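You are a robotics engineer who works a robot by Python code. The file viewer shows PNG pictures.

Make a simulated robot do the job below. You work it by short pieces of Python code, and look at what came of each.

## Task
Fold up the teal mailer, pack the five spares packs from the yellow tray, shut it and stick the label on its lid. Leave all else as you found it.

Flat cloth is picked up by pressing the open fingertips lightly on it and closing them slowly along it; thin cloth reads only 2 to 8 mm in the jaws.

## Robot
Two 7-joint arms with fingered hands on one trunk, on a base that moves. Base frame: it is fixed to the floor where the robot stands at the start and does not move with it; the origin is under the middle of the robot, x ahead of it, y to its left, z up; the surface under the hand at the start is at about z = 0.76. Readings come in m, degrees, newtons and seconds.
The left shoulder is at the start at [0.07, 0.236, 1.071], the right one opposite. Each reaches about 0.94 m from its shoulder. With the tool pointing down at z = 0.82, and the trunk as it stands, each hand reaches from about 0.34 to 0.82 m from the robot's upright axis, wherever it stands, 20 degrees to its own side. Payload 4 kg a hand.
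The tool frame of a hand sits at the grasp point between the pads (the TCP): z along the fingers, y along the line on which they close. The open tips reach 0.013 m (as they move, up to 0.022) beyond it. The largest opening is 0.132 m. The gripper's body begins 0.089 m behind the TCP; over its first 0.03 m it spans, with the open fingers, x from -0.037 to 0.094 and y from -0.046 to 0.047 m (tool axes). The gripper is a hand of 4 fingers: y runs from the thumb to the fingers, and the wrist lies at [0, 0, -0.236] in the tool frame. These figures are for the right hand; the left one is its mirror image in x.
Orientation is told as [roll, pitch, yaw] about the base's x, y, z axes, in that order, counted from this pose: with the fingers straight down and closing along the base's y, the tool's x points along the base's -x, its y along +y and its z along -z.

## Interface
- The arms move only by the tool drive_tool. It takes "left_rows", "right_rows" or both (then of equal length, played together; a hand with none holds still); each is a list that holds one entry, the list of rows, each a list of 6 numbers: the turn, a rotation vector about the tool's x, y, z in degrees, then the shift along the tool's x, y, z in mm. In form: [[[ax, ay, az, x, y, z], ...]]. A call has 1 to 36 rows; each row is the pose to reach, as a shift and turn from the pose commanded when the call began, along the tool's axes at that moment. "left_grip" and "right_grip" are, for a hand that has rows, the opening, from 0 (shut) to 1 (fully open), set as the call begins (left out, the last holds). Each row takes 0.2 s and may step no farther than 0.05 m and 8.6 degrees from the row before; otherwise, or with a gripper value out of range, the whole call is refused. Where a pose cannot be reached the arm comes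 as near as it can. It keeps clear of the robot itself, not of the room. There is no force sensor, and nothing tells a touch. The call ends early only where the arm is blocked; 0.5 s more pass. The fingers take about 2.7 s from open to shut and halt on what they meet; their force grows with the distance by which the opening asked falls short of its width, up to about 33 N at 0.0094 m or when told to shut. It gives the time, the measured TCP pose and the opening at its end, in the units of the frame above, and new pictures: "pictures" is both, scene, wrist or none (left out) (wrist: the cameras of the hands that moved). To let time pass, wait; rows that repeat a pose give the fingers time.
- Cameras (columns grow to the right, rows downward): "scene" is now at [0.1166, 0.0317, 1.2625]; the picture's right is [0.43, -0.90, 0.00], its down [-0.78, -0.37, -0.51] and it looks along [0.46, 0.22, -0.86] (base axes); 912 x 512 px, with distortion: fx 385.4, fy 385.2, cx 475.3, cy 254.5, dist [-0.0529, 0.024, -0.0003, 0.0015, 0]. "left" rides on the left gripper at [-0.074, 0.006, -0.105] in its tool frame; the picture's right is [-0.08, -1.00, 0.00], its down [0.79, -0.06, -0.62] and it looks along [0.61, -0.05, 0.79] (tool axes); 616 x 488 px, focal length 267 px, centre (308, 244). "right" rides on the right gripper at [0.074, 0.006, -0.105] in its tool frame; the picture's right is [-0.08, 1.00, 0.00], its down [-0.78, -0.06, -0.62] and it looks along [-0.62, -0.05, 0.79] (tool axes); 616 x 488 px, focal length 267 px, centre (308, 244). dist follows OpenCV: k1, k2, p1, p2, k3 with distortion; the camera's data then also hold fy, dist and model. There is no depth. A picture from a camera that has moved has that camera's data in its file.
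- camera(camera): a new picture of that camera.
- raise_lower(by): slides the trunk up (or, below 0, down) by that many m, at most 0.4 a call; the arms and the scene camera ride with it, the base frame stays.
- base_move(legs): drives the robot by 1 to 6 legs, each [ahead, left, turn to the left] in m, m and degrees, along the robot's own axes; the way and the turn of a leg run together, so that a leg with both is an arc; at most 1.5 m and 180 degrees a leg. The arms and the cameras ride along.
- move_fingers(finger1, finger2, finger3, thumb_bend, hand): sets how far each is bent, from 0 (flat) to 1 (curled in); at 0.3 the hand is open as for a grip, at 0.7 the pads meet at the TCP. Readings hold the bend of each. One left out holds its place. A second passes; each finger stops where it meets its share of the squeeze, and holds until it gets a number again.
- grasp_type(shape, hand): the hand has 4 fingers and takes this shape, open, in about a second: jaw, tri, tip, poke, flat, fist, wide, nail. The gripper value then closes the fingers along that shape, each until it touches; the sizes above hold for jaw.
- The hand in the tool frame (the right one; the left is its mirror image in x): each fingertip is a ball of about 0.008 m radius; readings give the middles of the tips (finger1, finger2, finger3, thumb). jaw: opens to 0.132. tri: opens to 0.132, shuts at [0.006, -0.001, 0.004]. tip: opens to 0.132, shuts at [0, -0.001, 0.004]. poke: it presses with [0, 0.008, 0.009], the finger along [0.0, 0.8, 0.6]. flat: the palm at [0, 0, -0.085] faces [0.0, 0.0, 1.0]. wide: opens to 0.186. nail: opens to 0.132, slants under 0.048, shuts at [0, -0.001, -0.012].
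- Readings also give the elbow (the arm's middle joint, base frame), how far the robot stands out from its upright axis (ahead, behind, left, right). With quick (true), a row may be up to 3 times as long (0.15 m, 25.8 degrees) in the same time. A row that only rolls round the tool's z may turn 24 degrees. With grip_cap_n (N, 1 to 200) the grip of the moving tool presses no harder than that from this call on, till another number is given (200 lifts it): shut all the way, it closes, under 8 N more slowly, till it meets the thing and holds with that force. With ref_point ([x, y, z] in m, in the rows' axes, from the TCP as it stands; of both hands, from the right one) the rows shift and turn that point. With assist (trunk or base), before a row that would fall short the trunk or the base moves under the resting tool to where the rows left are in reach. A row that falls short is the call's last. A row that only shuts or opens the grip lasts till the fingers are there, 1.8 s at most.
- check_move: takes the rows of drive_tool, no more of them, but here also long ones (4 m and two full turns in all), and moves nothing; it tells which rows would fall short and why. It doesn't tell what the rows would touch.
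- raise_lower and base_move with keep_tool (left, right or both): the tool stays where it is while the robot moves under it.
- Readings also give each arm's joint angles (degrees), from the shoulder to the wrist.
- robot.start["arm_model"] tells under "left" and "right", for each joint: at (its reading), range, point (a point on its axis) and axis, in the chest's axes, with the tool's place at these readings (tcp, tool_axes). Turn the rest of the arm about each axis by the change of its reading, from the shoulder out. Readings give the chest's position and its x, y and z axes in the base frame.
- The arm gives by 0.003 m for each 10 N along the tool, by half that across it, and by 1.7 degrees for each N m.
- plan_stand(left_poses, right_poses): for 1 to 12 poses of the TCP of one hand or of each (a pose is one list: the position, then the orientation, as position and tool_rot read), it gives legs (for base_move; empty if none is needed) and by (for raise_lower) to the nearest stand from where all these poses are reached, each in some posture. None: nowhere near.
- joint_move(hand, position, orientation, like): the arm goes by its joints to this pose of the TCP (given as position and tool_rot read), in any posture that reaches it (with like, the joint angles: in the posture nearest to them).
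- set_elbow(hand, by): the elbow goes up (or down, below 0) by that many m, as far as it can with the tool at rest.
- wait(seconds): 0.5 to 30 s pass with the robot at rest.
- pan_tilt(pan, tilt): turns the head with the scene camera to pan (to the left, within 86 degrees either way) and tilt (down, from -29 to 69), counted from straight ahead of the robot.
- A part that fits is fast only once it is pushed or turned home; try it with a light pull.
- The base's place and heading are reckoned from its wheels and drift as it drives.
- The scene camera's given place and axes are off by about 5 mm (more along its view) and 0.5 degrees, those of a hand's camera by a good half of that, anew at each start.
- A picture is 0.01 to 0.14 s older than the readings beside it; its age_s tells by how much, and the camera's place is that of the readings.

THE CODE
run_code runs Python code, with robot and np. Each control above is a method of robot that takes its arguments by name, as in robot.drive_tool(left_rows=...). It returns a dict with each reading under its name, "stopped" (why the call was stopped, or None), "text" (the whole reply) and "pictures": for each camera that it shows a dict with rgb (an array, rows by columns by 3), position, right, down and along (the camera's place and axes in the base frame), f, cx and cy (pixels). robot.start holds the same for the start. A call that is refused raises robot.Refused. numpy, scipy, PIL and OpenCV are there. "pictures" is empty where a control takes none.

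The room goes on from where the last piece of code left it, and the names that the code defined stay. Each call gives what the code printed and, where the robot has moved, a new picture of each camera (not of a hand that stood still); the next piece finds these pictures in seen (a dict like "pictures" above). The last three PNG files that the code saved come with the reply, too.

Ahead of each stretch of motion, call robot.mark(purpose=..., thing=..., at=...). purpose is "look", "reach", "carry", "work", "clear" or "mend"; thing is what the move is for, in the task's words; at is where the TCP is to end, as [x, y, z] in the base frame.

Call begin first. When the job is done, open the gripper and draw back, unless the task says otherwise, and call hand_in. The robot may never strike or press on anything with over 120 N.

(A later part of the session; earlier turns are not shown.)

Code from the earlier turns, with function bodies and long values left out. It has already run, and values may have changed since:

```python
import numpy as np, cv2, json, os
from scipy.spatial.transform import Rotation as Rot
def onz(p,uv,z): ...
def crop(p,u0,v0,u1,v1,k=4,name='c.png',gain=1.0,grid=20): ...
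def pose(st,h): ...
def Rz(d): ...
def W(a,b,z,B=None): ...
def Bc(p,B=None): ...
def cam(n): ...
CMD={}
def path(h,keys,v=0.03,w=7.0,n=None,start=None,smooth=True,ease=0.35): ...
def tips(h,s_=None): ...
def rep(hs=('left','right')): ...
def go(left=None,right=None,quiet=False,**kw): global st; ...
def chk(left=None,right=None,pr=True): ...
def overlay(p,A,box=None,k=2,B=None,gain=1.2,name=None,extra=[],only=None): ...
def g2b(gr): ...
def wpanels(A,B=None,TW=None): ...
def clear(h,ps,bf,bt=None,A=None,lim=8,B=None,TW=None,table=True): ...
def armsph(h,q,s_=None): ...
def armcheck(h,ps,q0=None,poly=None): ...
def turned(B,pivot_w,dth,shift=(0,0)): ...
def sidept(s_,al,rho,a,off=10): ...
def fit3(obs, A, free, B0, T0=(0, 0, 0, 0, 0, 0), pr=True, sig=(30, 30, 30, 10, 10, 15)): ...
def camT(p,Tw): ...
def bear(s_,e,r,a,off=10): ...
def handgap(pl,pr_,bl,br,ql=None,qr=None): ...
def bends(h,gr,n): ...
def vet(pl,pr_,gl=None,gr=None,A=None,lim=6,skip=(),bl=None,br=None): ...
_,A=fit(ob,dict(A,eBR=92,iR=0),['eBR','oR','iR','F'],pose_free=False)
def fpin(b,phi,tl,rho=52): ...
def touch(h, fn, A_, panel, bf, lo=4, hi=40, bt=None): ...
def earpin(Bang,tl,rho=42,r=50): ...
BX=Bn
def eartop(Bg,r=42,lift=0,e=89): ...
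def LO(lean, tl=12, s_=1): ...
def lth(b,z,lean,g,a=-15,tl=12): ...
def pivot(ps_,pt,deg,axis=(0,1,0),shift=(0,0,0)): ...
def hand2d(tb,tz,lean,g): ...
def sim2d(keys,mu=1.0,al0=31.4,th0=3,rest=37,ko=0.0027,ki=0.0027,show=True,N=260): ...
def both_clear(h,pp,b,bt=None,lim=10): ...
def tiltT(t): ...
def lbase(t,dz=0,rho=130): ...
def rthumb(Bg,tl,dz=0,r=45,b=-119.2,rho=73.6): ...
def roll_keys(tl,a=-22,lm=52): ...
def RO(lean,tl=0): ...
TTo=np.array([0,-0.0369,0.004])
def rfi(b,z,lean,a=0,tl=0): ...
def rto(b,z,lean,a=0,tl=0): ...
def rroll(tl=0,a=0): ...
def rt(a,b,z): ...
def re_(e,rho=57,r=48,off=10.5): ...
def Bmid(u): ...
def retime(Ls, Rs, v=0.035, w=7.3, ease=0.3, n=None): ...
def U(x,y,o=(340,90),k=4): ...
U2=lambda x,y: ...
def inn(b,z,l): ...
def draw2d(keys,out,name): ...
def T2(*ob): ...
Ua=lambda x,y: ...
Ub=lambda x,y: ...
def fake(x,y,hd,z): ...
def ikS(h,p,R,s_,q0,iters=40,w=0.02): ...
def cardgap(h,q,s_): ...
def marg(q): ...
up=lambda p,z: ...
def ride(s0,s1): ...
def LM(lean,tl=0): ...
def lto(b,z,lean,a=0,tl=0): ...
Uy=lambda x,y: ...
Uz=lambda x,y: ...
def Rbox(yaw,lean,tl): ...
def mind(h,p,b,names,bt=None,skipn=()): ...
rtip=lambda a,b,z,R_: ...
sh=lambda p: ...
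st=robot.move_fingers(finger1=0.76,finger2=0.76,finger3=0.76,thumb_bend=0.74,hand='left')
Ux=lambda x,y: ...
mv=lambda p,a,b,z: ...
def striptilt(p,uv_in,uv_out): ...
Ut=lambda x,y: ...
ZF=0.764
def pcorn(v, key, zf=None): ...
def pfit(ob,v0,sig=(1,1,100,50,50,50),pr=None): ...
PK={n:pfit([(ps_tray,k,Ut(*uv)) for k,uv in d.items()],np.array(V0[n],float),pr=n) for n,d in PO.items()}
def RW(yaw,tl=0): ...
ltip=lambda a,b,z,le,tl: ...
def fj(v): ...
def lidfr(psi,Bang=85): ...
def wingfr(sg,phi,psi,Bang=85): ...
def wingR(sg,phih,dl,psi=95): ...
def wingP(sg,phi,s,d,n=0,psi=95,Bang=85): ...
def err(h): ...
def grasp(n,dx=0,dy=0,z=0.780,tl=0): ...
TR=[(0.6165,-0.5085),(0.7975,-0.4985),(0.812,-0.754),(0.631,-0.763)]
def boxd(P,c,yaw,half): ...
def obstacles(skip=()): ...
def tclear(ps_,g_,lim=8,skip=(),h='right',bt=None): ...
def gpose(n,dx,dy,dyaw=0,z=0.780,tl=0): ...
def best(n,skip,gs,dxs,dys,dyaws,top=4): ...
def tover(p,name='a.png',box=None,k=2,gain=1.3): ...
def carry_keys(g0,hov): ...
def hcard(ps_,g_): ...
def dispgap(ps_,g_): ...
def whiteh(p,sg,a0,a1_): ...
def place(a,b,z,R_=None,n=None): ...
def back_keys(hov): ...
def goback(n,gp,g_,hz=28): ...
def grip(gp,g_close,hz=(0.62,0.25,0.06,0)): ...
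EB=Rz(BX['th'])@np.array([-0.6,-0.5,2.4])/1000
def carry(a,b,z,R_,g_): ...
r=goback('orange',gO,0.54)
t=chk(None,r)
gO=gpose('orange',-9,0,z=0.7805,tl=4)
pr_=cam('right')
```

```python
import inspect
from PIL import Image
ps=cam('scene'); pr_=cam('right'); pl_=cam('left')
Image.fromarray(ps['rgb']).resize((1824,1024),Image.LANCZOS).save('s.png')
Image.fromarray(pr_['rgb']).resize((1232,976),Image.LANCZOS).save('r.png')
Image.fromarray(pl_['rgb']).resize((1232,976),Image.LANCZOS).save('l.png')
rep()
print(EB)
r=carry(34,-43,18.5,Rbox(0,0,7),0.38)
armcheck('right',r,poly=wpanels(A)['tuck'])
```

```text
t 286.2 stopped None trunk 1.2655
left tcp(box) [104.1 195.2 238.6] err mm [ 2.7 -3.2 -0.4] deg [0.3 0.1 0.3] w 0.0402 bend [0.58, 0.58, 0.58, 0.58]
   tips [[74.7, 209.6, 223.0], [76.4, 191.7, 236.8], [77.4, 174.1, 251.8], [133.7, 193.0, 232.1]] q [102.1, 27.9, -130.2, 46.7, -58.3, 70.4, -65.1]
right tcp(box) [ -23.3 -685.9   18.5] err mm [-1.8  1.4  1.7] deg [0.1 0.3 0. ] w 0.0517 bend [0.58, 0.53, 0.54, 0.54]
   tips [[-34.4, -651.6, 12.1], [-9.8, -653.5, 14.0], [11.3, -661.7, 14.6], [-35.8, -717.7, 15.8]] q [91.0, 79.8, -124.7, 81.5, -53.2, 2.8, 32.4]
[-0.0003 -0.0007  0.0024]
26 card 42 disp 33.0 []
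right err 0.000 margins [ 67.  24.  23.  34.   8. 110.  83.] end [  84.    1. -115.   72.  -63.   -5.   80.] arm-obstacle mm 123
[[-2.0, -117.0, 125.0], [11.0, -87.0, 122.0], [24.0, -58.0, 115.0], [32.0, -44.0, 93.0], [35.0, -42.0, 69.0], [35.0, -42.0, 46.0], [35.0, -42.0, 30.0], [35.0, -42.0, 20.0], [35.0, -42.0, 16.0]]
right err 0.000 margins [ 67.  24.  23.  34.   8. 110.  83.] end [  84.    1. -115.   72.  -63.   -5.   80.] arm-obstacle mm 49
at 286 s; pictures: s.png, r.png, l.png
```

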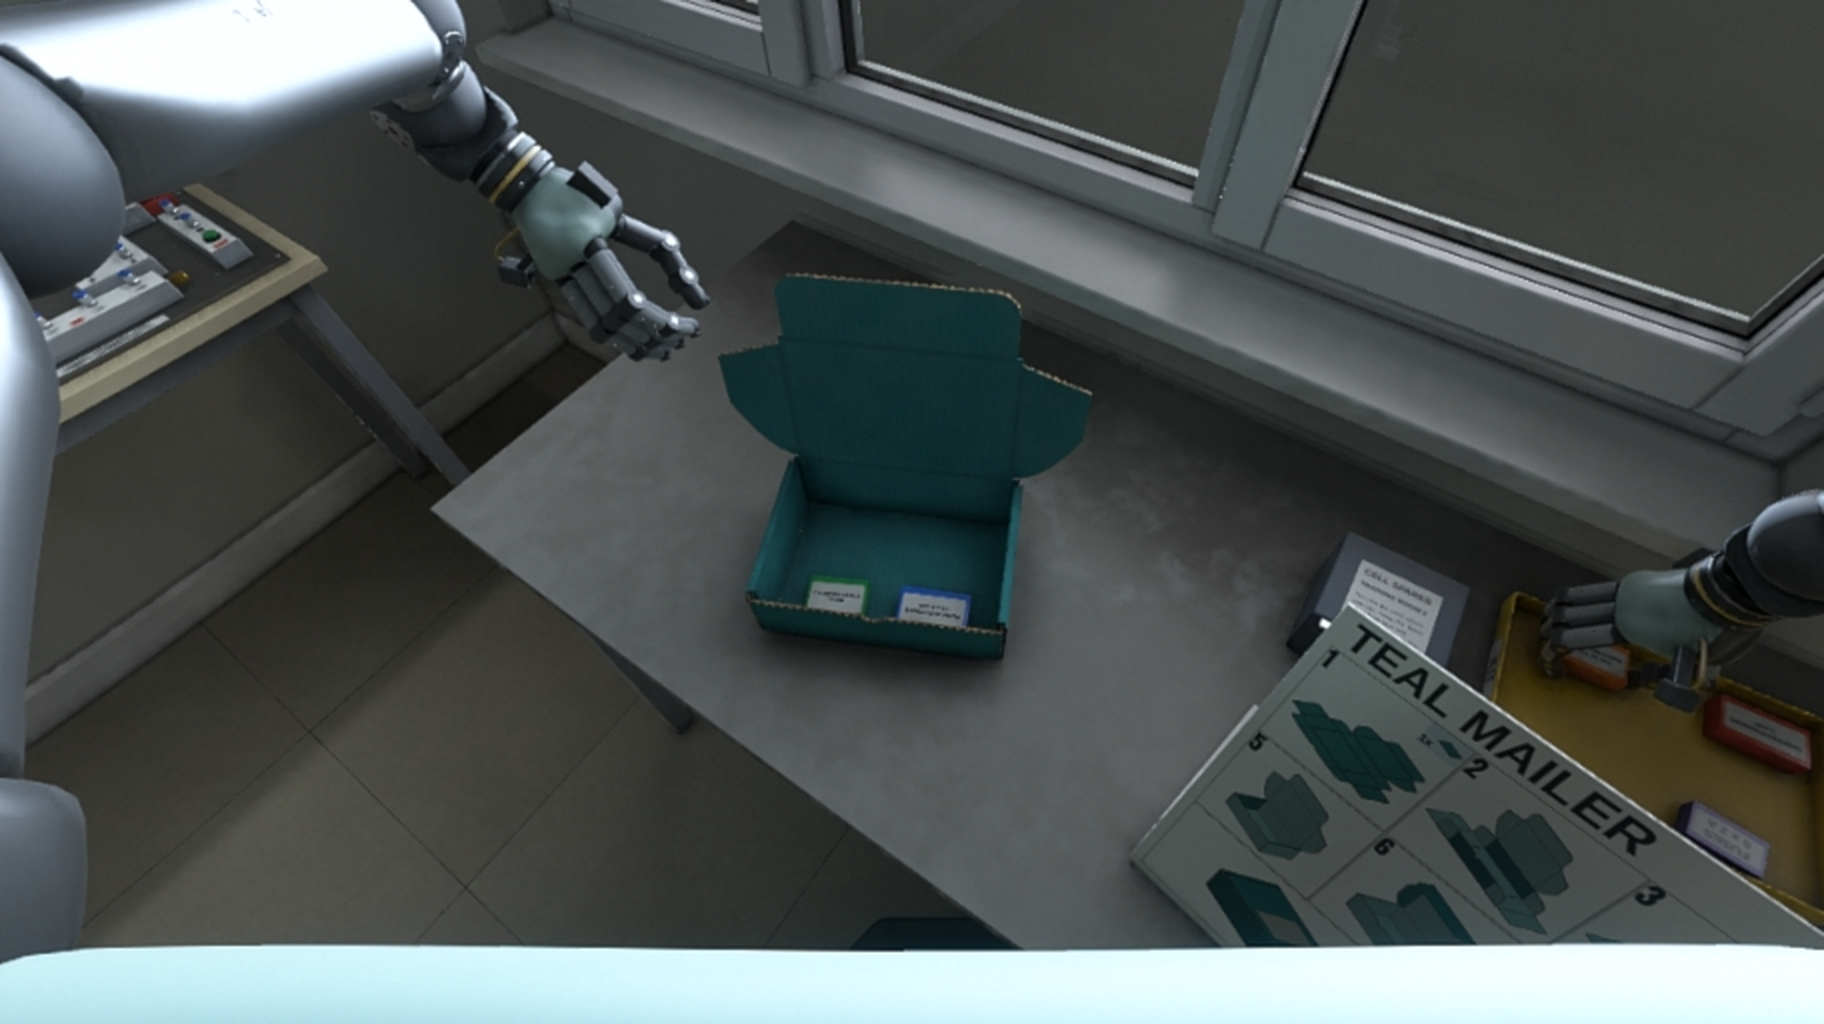

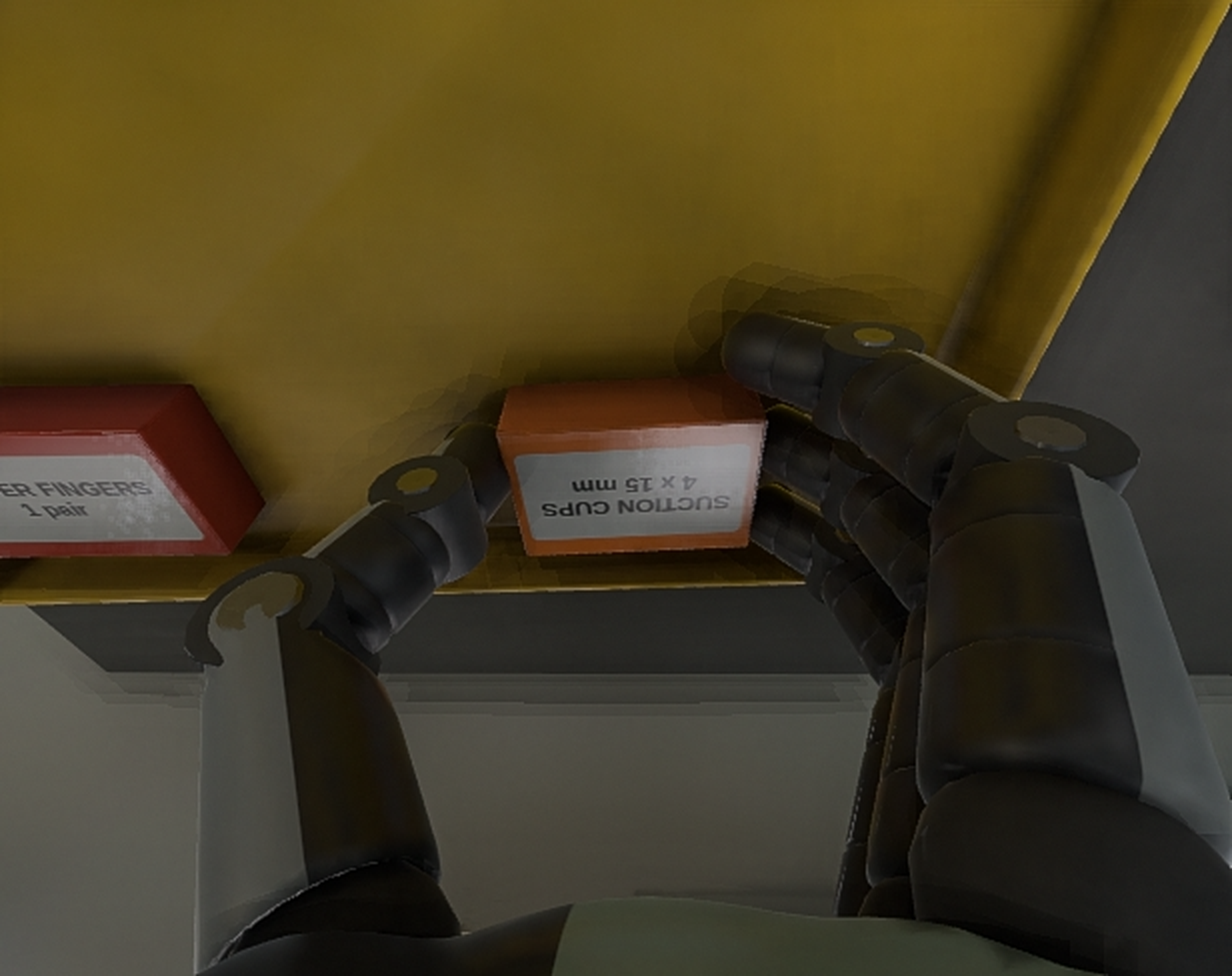

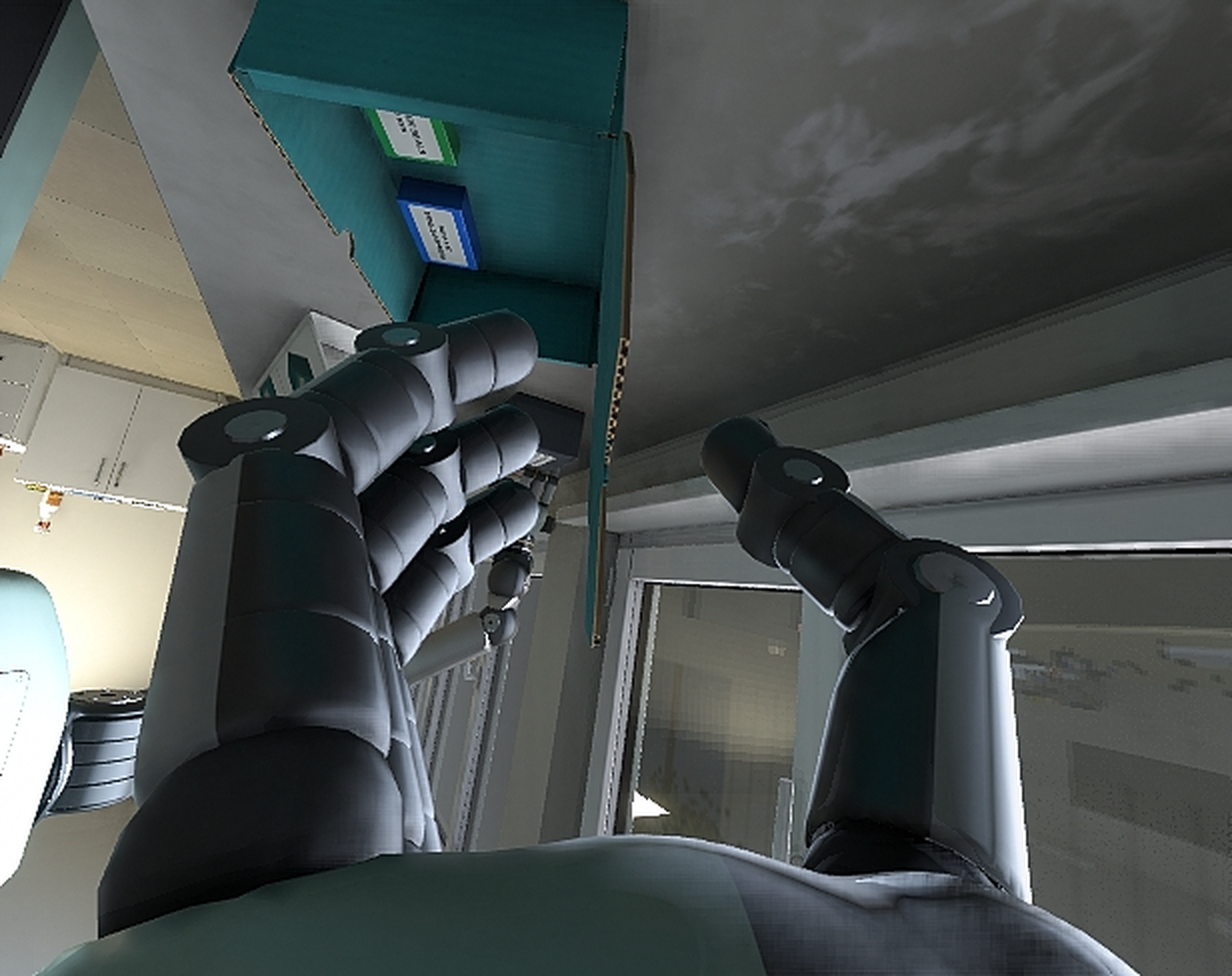

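```python
PK0=dict(PK); PK.pop('orange')
robot.mark(purpose='carry',thing='orange spares pack',at=r[-1][0].tolist())
go(None,r)
```

```text
t 292.4 stopped None trunk 1.2685
right tcp(box) [ 34.6 -42.8  17. ] err mm [ 0.  -0.3  0.9] deg [-0.2  0.1  0. ] w 0.0519 bend [0.57, 0.54, 0.54, 0.54]
   tips [[13.1, -12.5, 9.9], [35.6, -7.7, 12.5], [58.6, -8.4, 13.8], [34.8, -78.7, 14.2]] q [85.9, 0.8, -118.6, 73.4, -60.3, -3.3, 82.3]
at 292 s; pictures: scene, right
```

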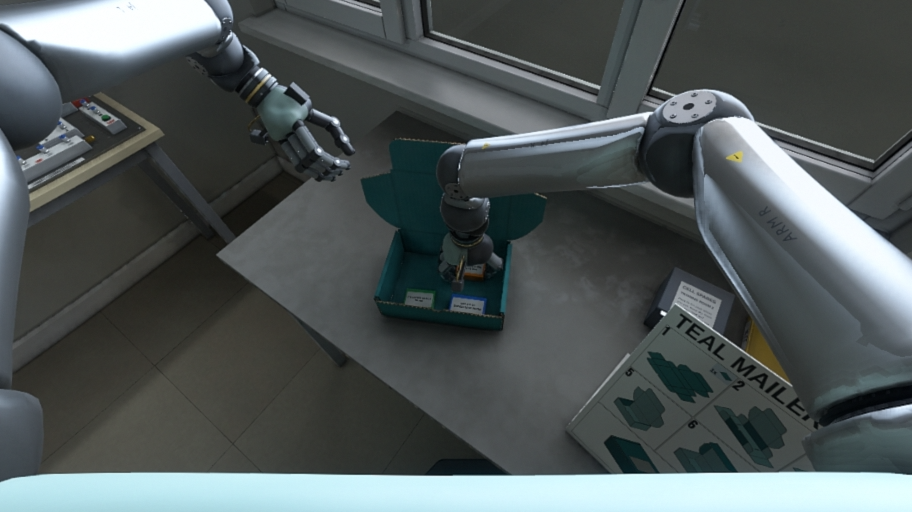

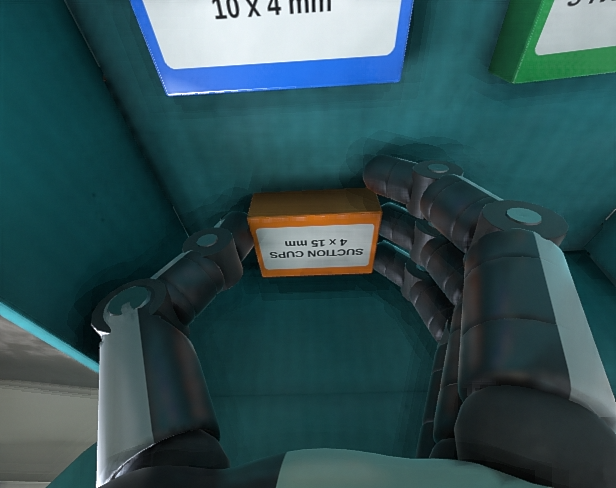

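```python
gp=gpose('purple',6,2); g=0.52
print(gp[0], tclear(gp,g,lim=12,skip=('purple',)))
r=goback('purple',gp,g)
armcheck('right',r,poly=wpanels(A)['tuck']);
```

```text
[ 0.6625 -0.6931  0.78  ] {'trayR': ('th.1', 9.7), 'trayN': ('f1.2', 6.8), 'floor': ('th.2', 2.0)}
28 card 45 disp 35.6 [] []
right err 0.000 margins [ 60.  24.  18.  34.   4. 109.  81.] end [ 107.  104. -129.   89.  -67.   -4.   25.] arm-obstacle mm 124
right err 0.000 margins [ 60.  24.  18.  34.   4. 109.  81.] end [ 107.  104. -129.   89.  -67.   -4.   25.] arm-obstacle mm 49
at 292 s; pictures: none, as the robot has not moved
```

```python
robot.mark(purpose='reach',thing='purple spares pack',at=gp[0].tolist())
go(None,r,right_grip=g)
pr_=cam('right'); tover(pr_,'a.png')
```

```text
t 300.2 stopped None trunk 1.268
right tcp(box) [-168.1 -742.3   45.7] err mm [-2.2  2.7  3.7] deg [ 0.1  0.2 -0.2] w 0.0692 bend [0.49, 0.49, 0.49, 0.49]
   tips [[-164.8, -694.7, 40.8], [-145.3, -705.6, 40.8], [-126.4, -719.1, 40.2], [-191.9, -778.9, 42.0]] q [91.9, 102.5, -118.7, 91.6, -63.2, -1.1, 28.9]
at 300 s; pictures: scene, right, a.png
```

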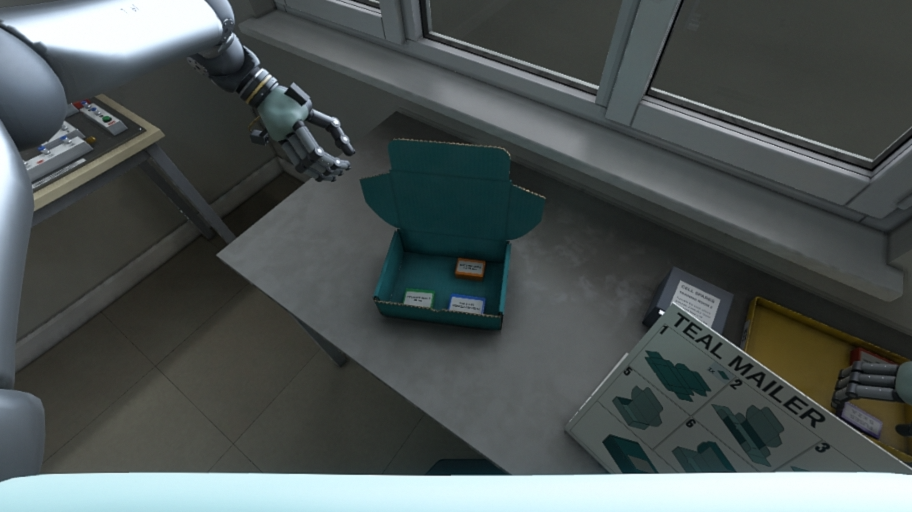

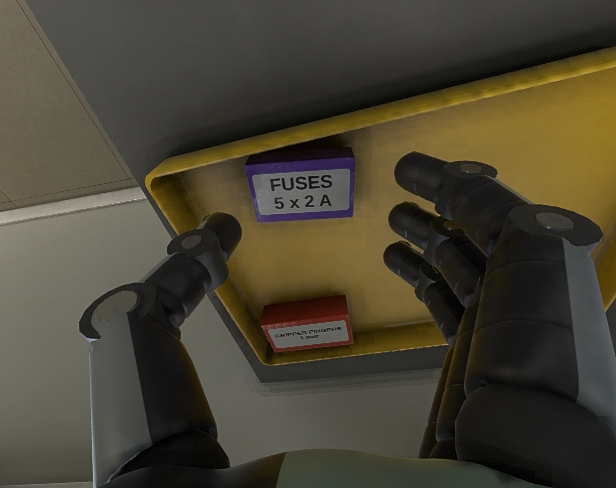

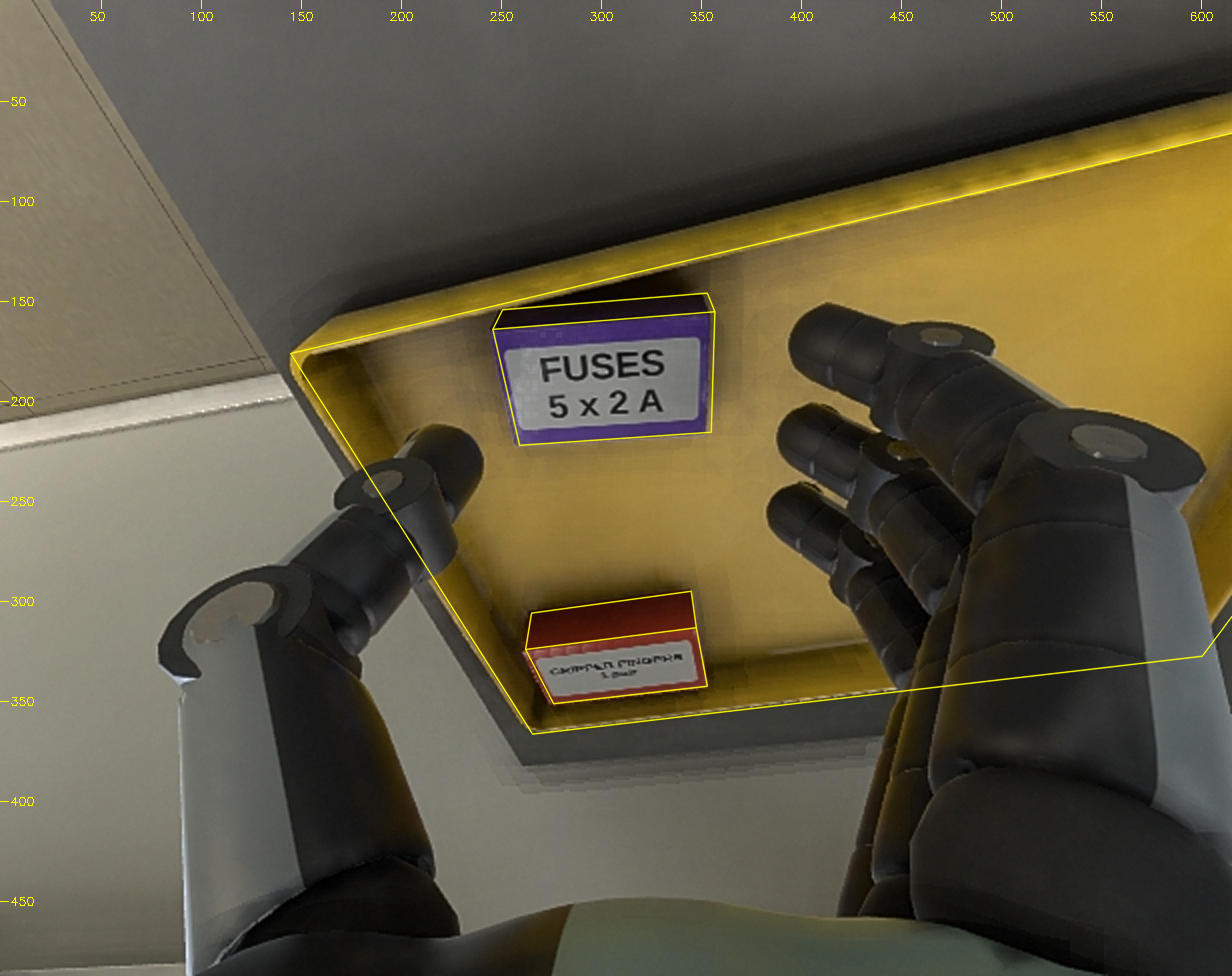

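```python
gp=gpose('purple',6,2,z=0.7793)
grip(gp,0.35)
print(pose(st,'right')[0])
```

```text
t 302.9 stopped None trunk 1.268
right tcp(box) [-165.2 -745.5   15.4] err mm [-0.5  1.7  2.8] deg [ 0.1  0.2 -0.2] w 0.0489 bend [0.54, 0.54, 0.58, 0.55]
   tips [[-166.1, -704.1, 10.0], [-147.4, -716.2, 10.2], [-131.6, -734.2, 11.0], [-182.2, -773.6, 11.9]] q [89.4, 99.0, -123.4, 88.3, -56.0, 1.1, 29.5]
[ 0.6644 -0.6932  0.7784]
at 303 s; pictures: scene, right
```

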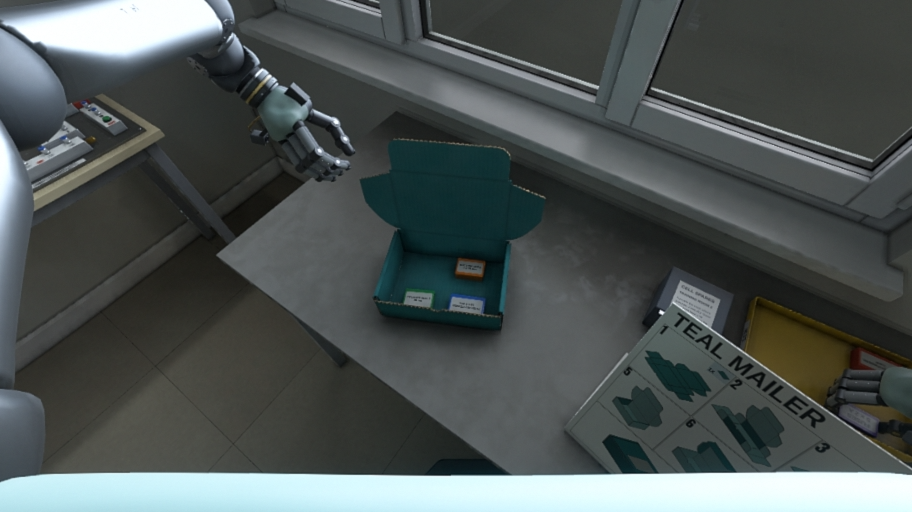

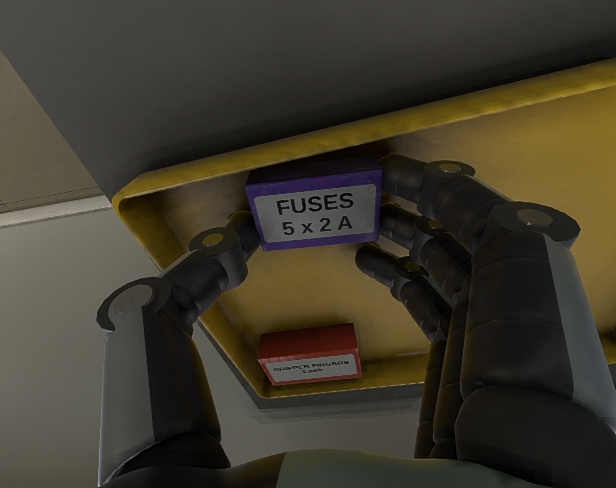

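```python
ps=cam('scene'); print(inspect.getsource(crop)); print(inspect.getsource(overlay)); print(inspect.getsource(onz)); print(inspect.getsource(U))
crop(ps,(370,230,530,330),8,name='a.png',gain=1.6) if 'gain' in inspect.signature(crop).parameters else crop(ps,(370,230,530,330),8,'a.png')
```

```text
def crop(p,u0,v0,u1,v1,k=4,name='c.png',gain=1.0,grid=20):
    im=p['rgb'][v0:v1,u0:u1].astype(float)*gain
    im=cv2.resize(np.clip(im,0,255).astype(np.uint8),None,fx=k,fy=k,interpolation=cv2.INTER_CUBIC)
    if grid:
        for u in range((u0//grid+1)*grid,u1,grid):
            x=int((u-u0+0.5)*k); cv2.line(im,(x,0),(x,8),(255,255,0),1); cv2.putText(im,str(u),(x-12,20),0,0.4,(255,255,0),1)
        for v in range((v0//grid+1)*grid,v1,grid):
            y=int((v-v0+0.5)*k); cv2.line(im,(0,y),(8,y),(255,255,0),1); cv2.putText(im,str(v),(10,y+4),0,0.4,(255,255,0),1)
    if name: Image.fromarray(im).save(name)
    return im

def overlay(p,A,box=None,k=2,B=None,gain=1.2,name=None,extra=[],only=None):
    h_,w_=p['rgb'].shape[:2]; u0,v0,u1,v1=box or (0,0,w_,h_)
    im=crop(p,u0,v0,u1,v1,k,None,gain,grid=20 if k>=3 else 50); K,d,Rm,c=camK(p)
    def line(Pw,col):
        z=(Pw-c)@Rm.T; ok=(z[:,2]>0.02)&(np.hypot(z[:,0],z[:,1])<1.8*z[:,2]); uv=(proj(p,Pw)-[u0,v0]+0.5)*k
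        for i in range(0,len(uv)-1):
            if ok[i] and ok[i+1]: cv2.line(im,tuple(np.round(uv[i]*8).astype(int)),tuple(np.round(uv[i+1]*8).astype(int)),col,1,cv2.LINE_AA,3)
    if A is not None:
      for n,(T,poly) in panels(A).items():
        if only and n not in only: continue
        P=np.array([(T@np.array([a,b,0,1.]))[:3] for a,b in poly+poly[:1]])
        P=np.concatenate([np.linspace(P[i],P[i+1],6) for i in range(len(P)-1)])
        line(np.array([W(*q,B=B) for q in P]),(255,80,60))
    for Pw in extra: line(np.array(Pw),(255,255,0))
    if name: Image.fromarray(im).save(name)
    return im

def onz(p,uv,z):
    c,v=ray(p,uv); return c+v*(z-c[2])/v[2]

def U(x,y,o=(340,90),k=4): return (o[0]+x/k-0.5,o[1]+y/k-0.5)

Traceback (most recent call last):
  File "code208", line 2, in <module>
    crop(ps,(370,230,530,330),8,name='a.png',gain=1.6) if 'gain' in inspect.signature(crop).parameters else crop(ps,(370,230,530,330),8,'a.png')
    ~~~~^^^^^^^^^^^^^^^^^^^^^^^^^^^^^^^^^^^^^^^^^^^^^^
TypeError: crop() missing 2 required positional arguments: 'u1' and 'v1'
at 303 s; pictures: none, as the robot has not moved
```

```python
overlay(ps,A,(360,130,560,340),6,gain=1.6,name='a.png');
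```

```text
at 303 s; pictures: a.png
```

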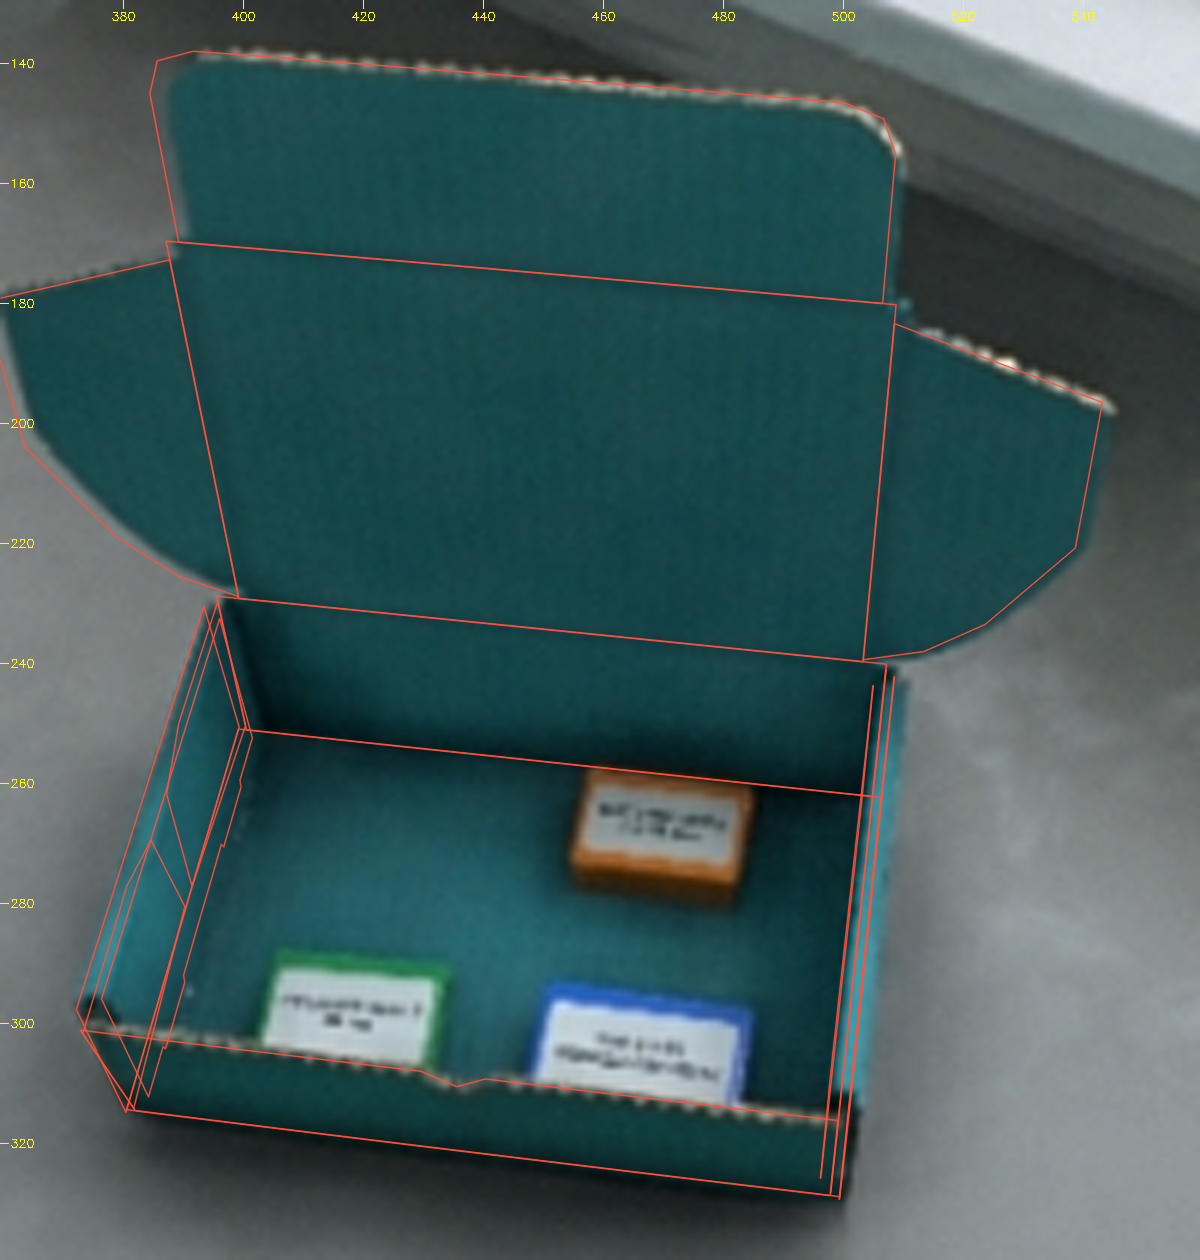

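```python
o=(360,130)
for n,pts,h in (('green',[(278,950),(448,965)],16),('blue',[(545,982),(752,1008)],20),('orange',[(572,862),(742,880),(588,768),(754,785)],18.6)):
    print(n,[np.round(Bc(onz(ps,U(x,y,o,6),0.763+h/1000))[:2]).tolist() for x,y in pts])
r=carry(10,0,16,Rbox(0,0,0),0.35)
armcheck('right',r,poly=wpanels(A)['tuck']);
```

```text
green [[-20.0, 79.0], [-19.0, 20.0]]
blue [[-23.0, -15.0], [-24.0, -85.0]]
orange [[26.0, -16.0], [26.0, -75.0], [65.0, -15.0], [66.0, -75.0]]
30 card 45 disp 37.6 []
right err 0.000 margins [ 74.  17.  26.  35.   6. 111.  83.] end [  80.   -6. -111.   59.  -68.    2.   75.] arm-obstacle mm 124
[[-7.0, -73.0, 123.0], [-0.0, -41.0, 119.0], [6.0, -14.0, 111.0], [10.0, -2.0, 88.0], [11.0, 0.0, 64.0], [11.0, 0.0, 43.0], [11.0, 0.0, 28.0], [11.0, 0.0, 18.0], [11.0, 0.0, 14.0]]
right err 0.000 margins [ 74.  17.  26.  35.   6. 111.  83.] end [  80.   -6. -111.   59.  -68.    2.   75.] arm-obstacle mm 45
at 303 s; pictures: none, as the robot has not moved
```

```python
PK.pop('purple',None)
r=carry(14.5,-2,16.3,Rbox(0,0,0),0.35)
robot.mark(purpose='carry',thing='purple spares pack',at=r[-1][0].tolist())
go(None,r)
```

```text
30 card 45 disp 37.7 []
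right err 0.000 margins [ 74.  17.  26.  35.   6. 111.  83.] end [  80.   -6. -112.   59.  -68.    2.   75.] arm-obstacle mm 124
[[-5.0, -74.0, 123.0], [3.0, -43.0, 119.0], [10.0, -16.0, 111.0], [14.0, -4.0, 88.0], [15.0, -2.0, 65.0], [15.0, -2.0, 43.0], [15.0, -2.0, 28.0], [15.0, -2.0, 18.0], [15.0, -2.0, 14.0]]
t 309.4 stopped None trunk 1.276
right tcp(box) [15.8  1.  15.8] err mm [0.7 2.5 1.9] deg [ 0.   0.  -0.2] w 0.0484 bend [0.54, 0.54, 0.58, 0.55]
   tips [[-7.0, 35.7, 10.3], [15.8, 36.3, 10.2], [38.3, 28.4, 11.5], [15.8, -33.0, 11.6]] q [83.3, -7.8, -118.8, 60.4, -62.2, 7.2, 79.5]
at 309 s; pictures: scene, right
```

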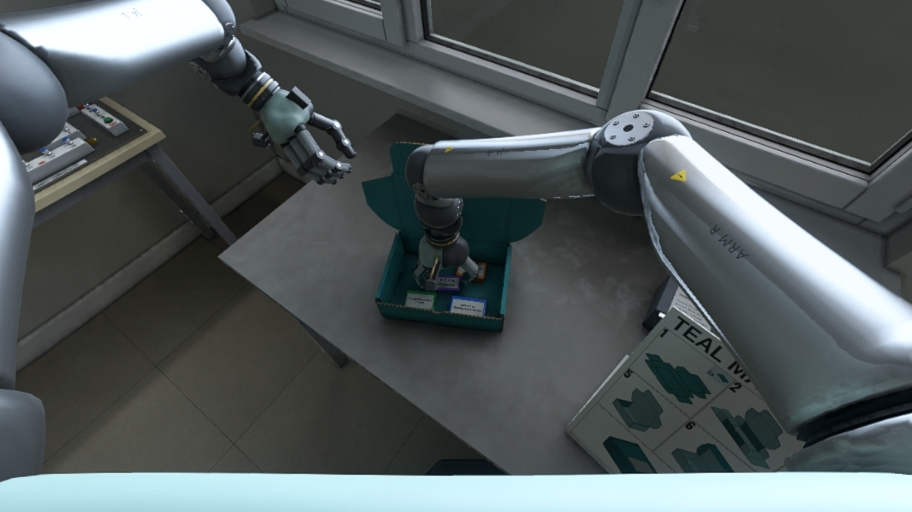

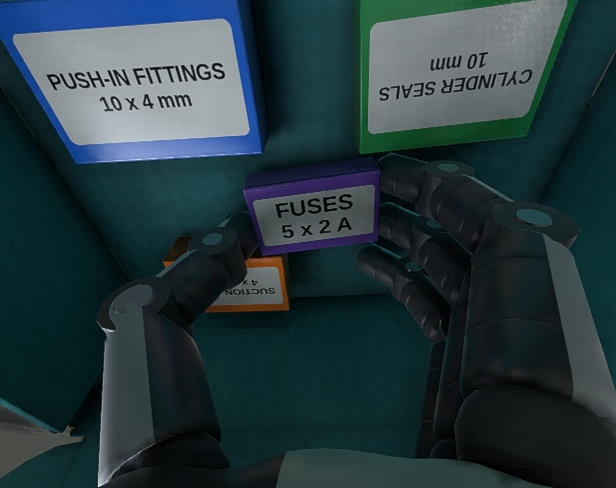

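```python
g=0.58
x,y,yw,L_,W_,H_=PK['red']; ztop=ZF+H_/1000
Rd=Rz(yw)@Rot.from_euler('x',-9,degrees=True).as_matrix()@RW(0)
f2=np.array([0,0.0086+0.0655*g,0.005])
cpt=np.array([x,y,ztop])+Rz(yw)@np.array([-0.0115,L_/2000-0.013,0.008])
press=(cpt-Rd@f2,Rd)
print(press[0],tclear(press,g,lim=10))
PKs=PK['red'].copy(); PK['red']=PKs+np.array([-0.010,0.030,0,0,0,0])
gp=gpose('red',-9,2,z=0.7815,tl=4); print(gp[0],tclear(gp,g,lim=14))
PK['red']=PKs
r=goback('red',press,g,hz=13)
armcheck('right',r,poly=wpanels(A)['tuck']);
```

```text
[ 0.7684 -0.7381  0.802 ] {'trayF': ('f3.2', 7.8), 'red': ('f2.2', 0.0)}
[ 0.7598 -0.6805  0.7815] {'trayF': ('f3.2', 12.2), 'floor': ('f1.2', 2.9), 'red': ('th.2', 2.6)}
31 card 41 disp 37.1 [] []
right err 0.000 margins [ 61.  16.  13.  35.   9. 106.  82.] end [  97.   81. -134.   62.  -59.    9.   18.] arm-obstacle mm 124
right err 0.000 margins [ 61.  16.  13.  35.   9. 106.  82.] end [  97.   81. -134.   62.  -59.    9.   18.] arm-obstacle mm 40
at 309 s; pictures: none, as the robot has not moved
```

```python
robot.mark(purpose='reach',thing='red spares pack',at=press[0].tolist())
go(None,r,right_grip=g)
pr_=cam('right'); tover(pr_,'a.png'); print(np.round(tips('right'),4), cpt)
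```

```text
t 317.1 stopped None trunk 1.2753
right tcp(box) [ -92.6 -833.7   53.6] err mm [-0.5 -0.4  4.6] deg [-0.2  0.3 -0.2] w 0.0763 bend [0.47, 0.47, 0.47, 0.47]
   tips [[-94.2, -783.4, 40.7], [-74.1, -793.6, 40.7], [-52.3, -802.7, 41.1], [-112.7, -876.8, 56.8]] q [91.8, 82.6, -126.1, 63.3, -61.5, 6.1, 17.0]
[[ 0.7448 -0.6946  0.8037]
 [ 0.7673 -0.6945  0.8037]
 [ 0.7909 -0.6927  0.8041]
 [ 0.7709 -0.7862  0.8198]] [ 0.7666 -0.6929  0.7898]
at 317 s; pictures: scene, right, a.png
```

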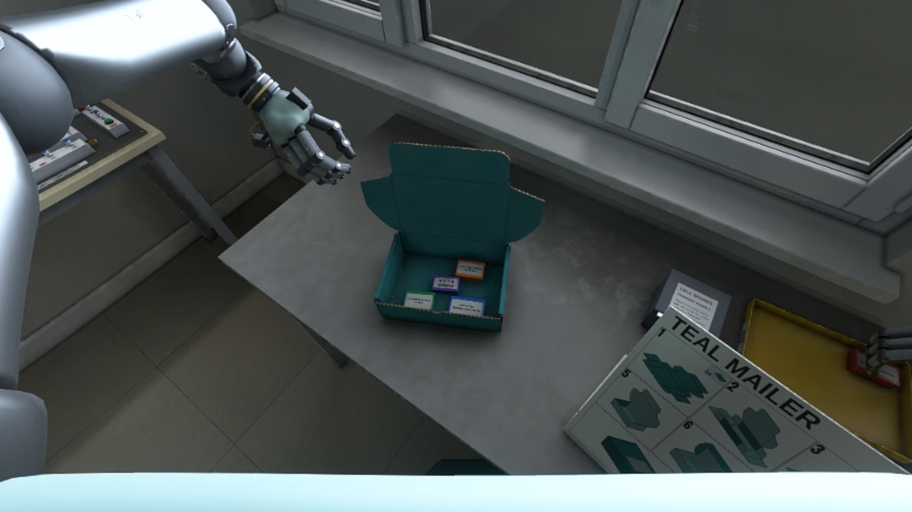

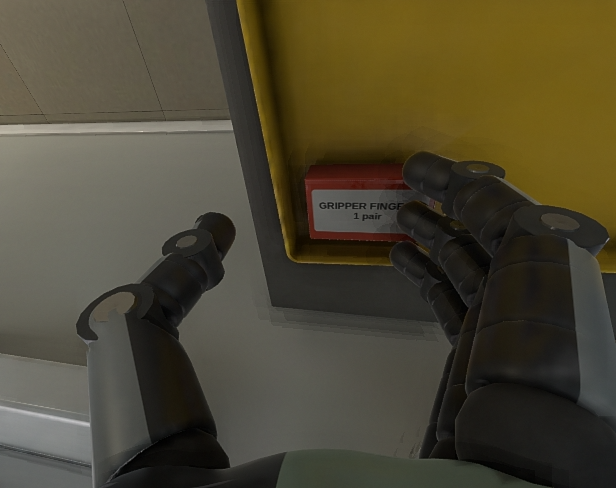

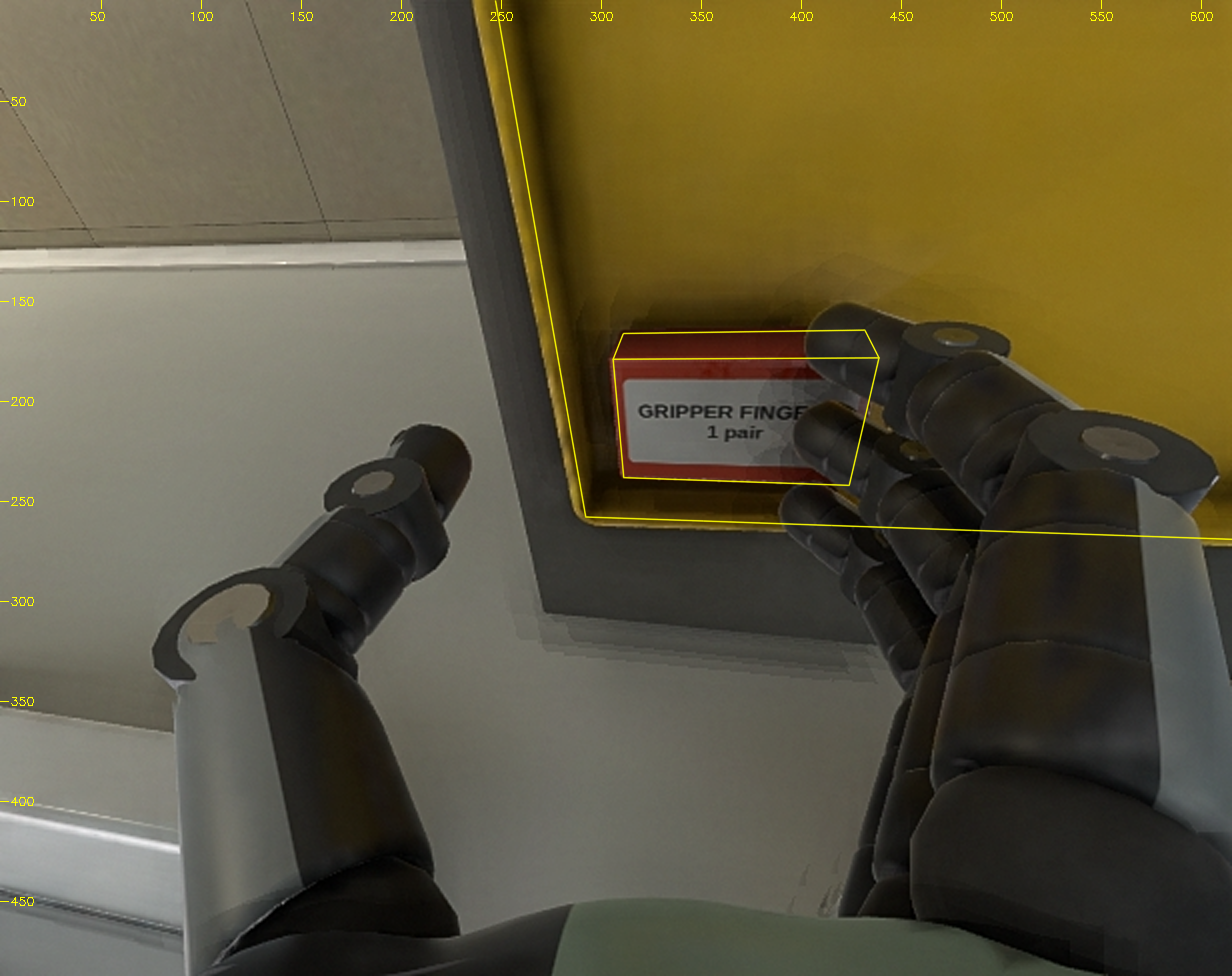

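```python
c=CMD['right']; d=np.array([-0.010,0.031,0])
p1=(c[0]+np.array([0,0,-0.0150]),c[1])
r=[up(p1,6),up(p1,1),p1]+[(p1[0]+d*f,c[1]) for f in (0.12,0.38,0.68,0.92,1)]
robot.mark(purpose='work',thing='red spares pack',at=r[-1][0].tolist())
go(None,r)
pr_=cam('right'); PK['red']=PKs+np.array([-0.010,0.030,0,0,0,0]); tover(pr_,'a.png'); print(np.round(tips('right'),4))
```

```text
t 319.1 stopped None trunk 1.2752
right tcp(box) [ -87.3 -802.6   40.9] err mm [-0.4 -1.5  6.9] deg [ 0.3 -0.5 -0.5] w 0.0764 bend [0.47, 0.47, 0.47, 0.47]
   tips [[-88.5, -752.2, 28.4], [-67.9, -762.5, 29.0], [-46.7, -771.7, 29.2], [-107.6, -845.6, 43.5]] q [90.0, 83.1, -124.5, 69.1, -60.1, 3.7, 22.0]
[[ 0.7357 -0.6642  0.7914]
 [ 0.7587 -0.6641  0.792 ]
 [ 0.7818 -0.6626  0.7922]
 [ 0.7612 -0.7561  0.8065]]
at 319 s; pictures: scene, right, a.png
```

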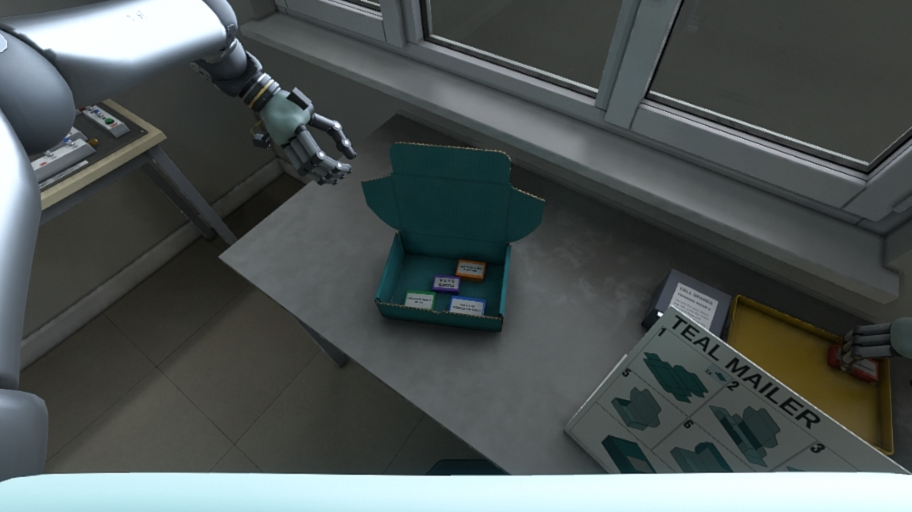

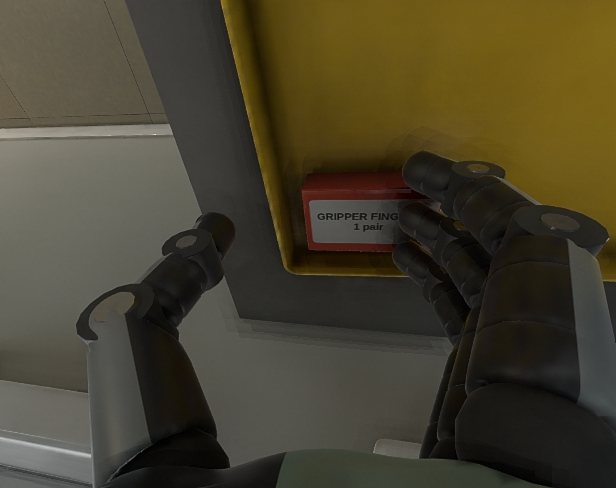

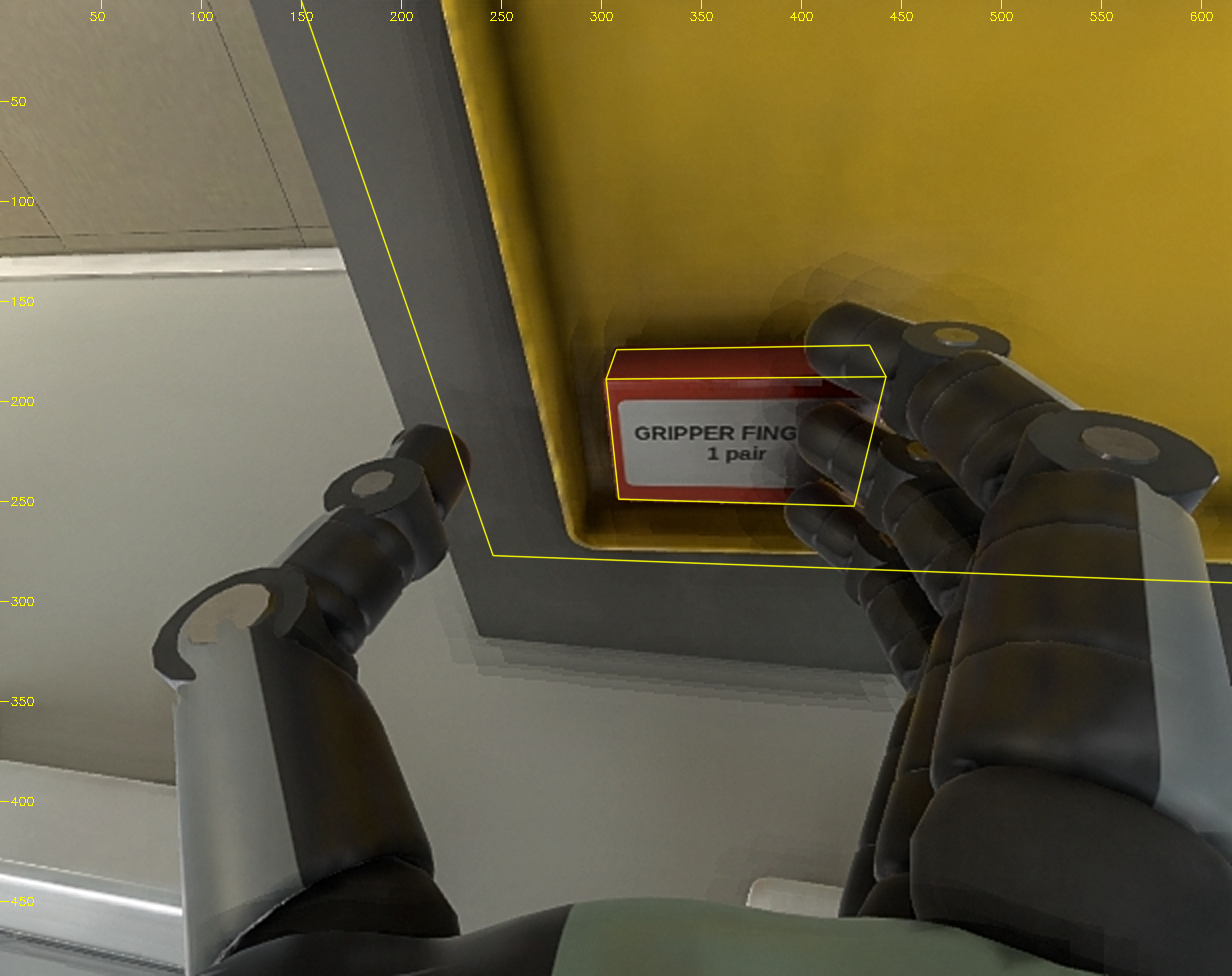

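```python
crop(pr_,220,120,460,300,5,'a.png',gain=1.9);
for b in (0.45,0.5,0.55,0.6,0.65,0.7,0.75): print(b, np.round(TTo(b),4) if callable(TTo) else TTo)
```

```text
0.45 [ 0.     -0.0369  0.004 ]
0.5 [ 0.     -0.0369  0.004 ]
0.55 [ 0.     -0.0369  0.004 ]
0.6 [ 0.     -0.0369  0.004 ]
0.65 [ 0.     -0.0369  0.004 ]
0.7 [ 0.     -0.0369  0.004 ]
0.75 [ 0.     -0.0369  0.004 ]
at 319 s; pictures: a.png
```

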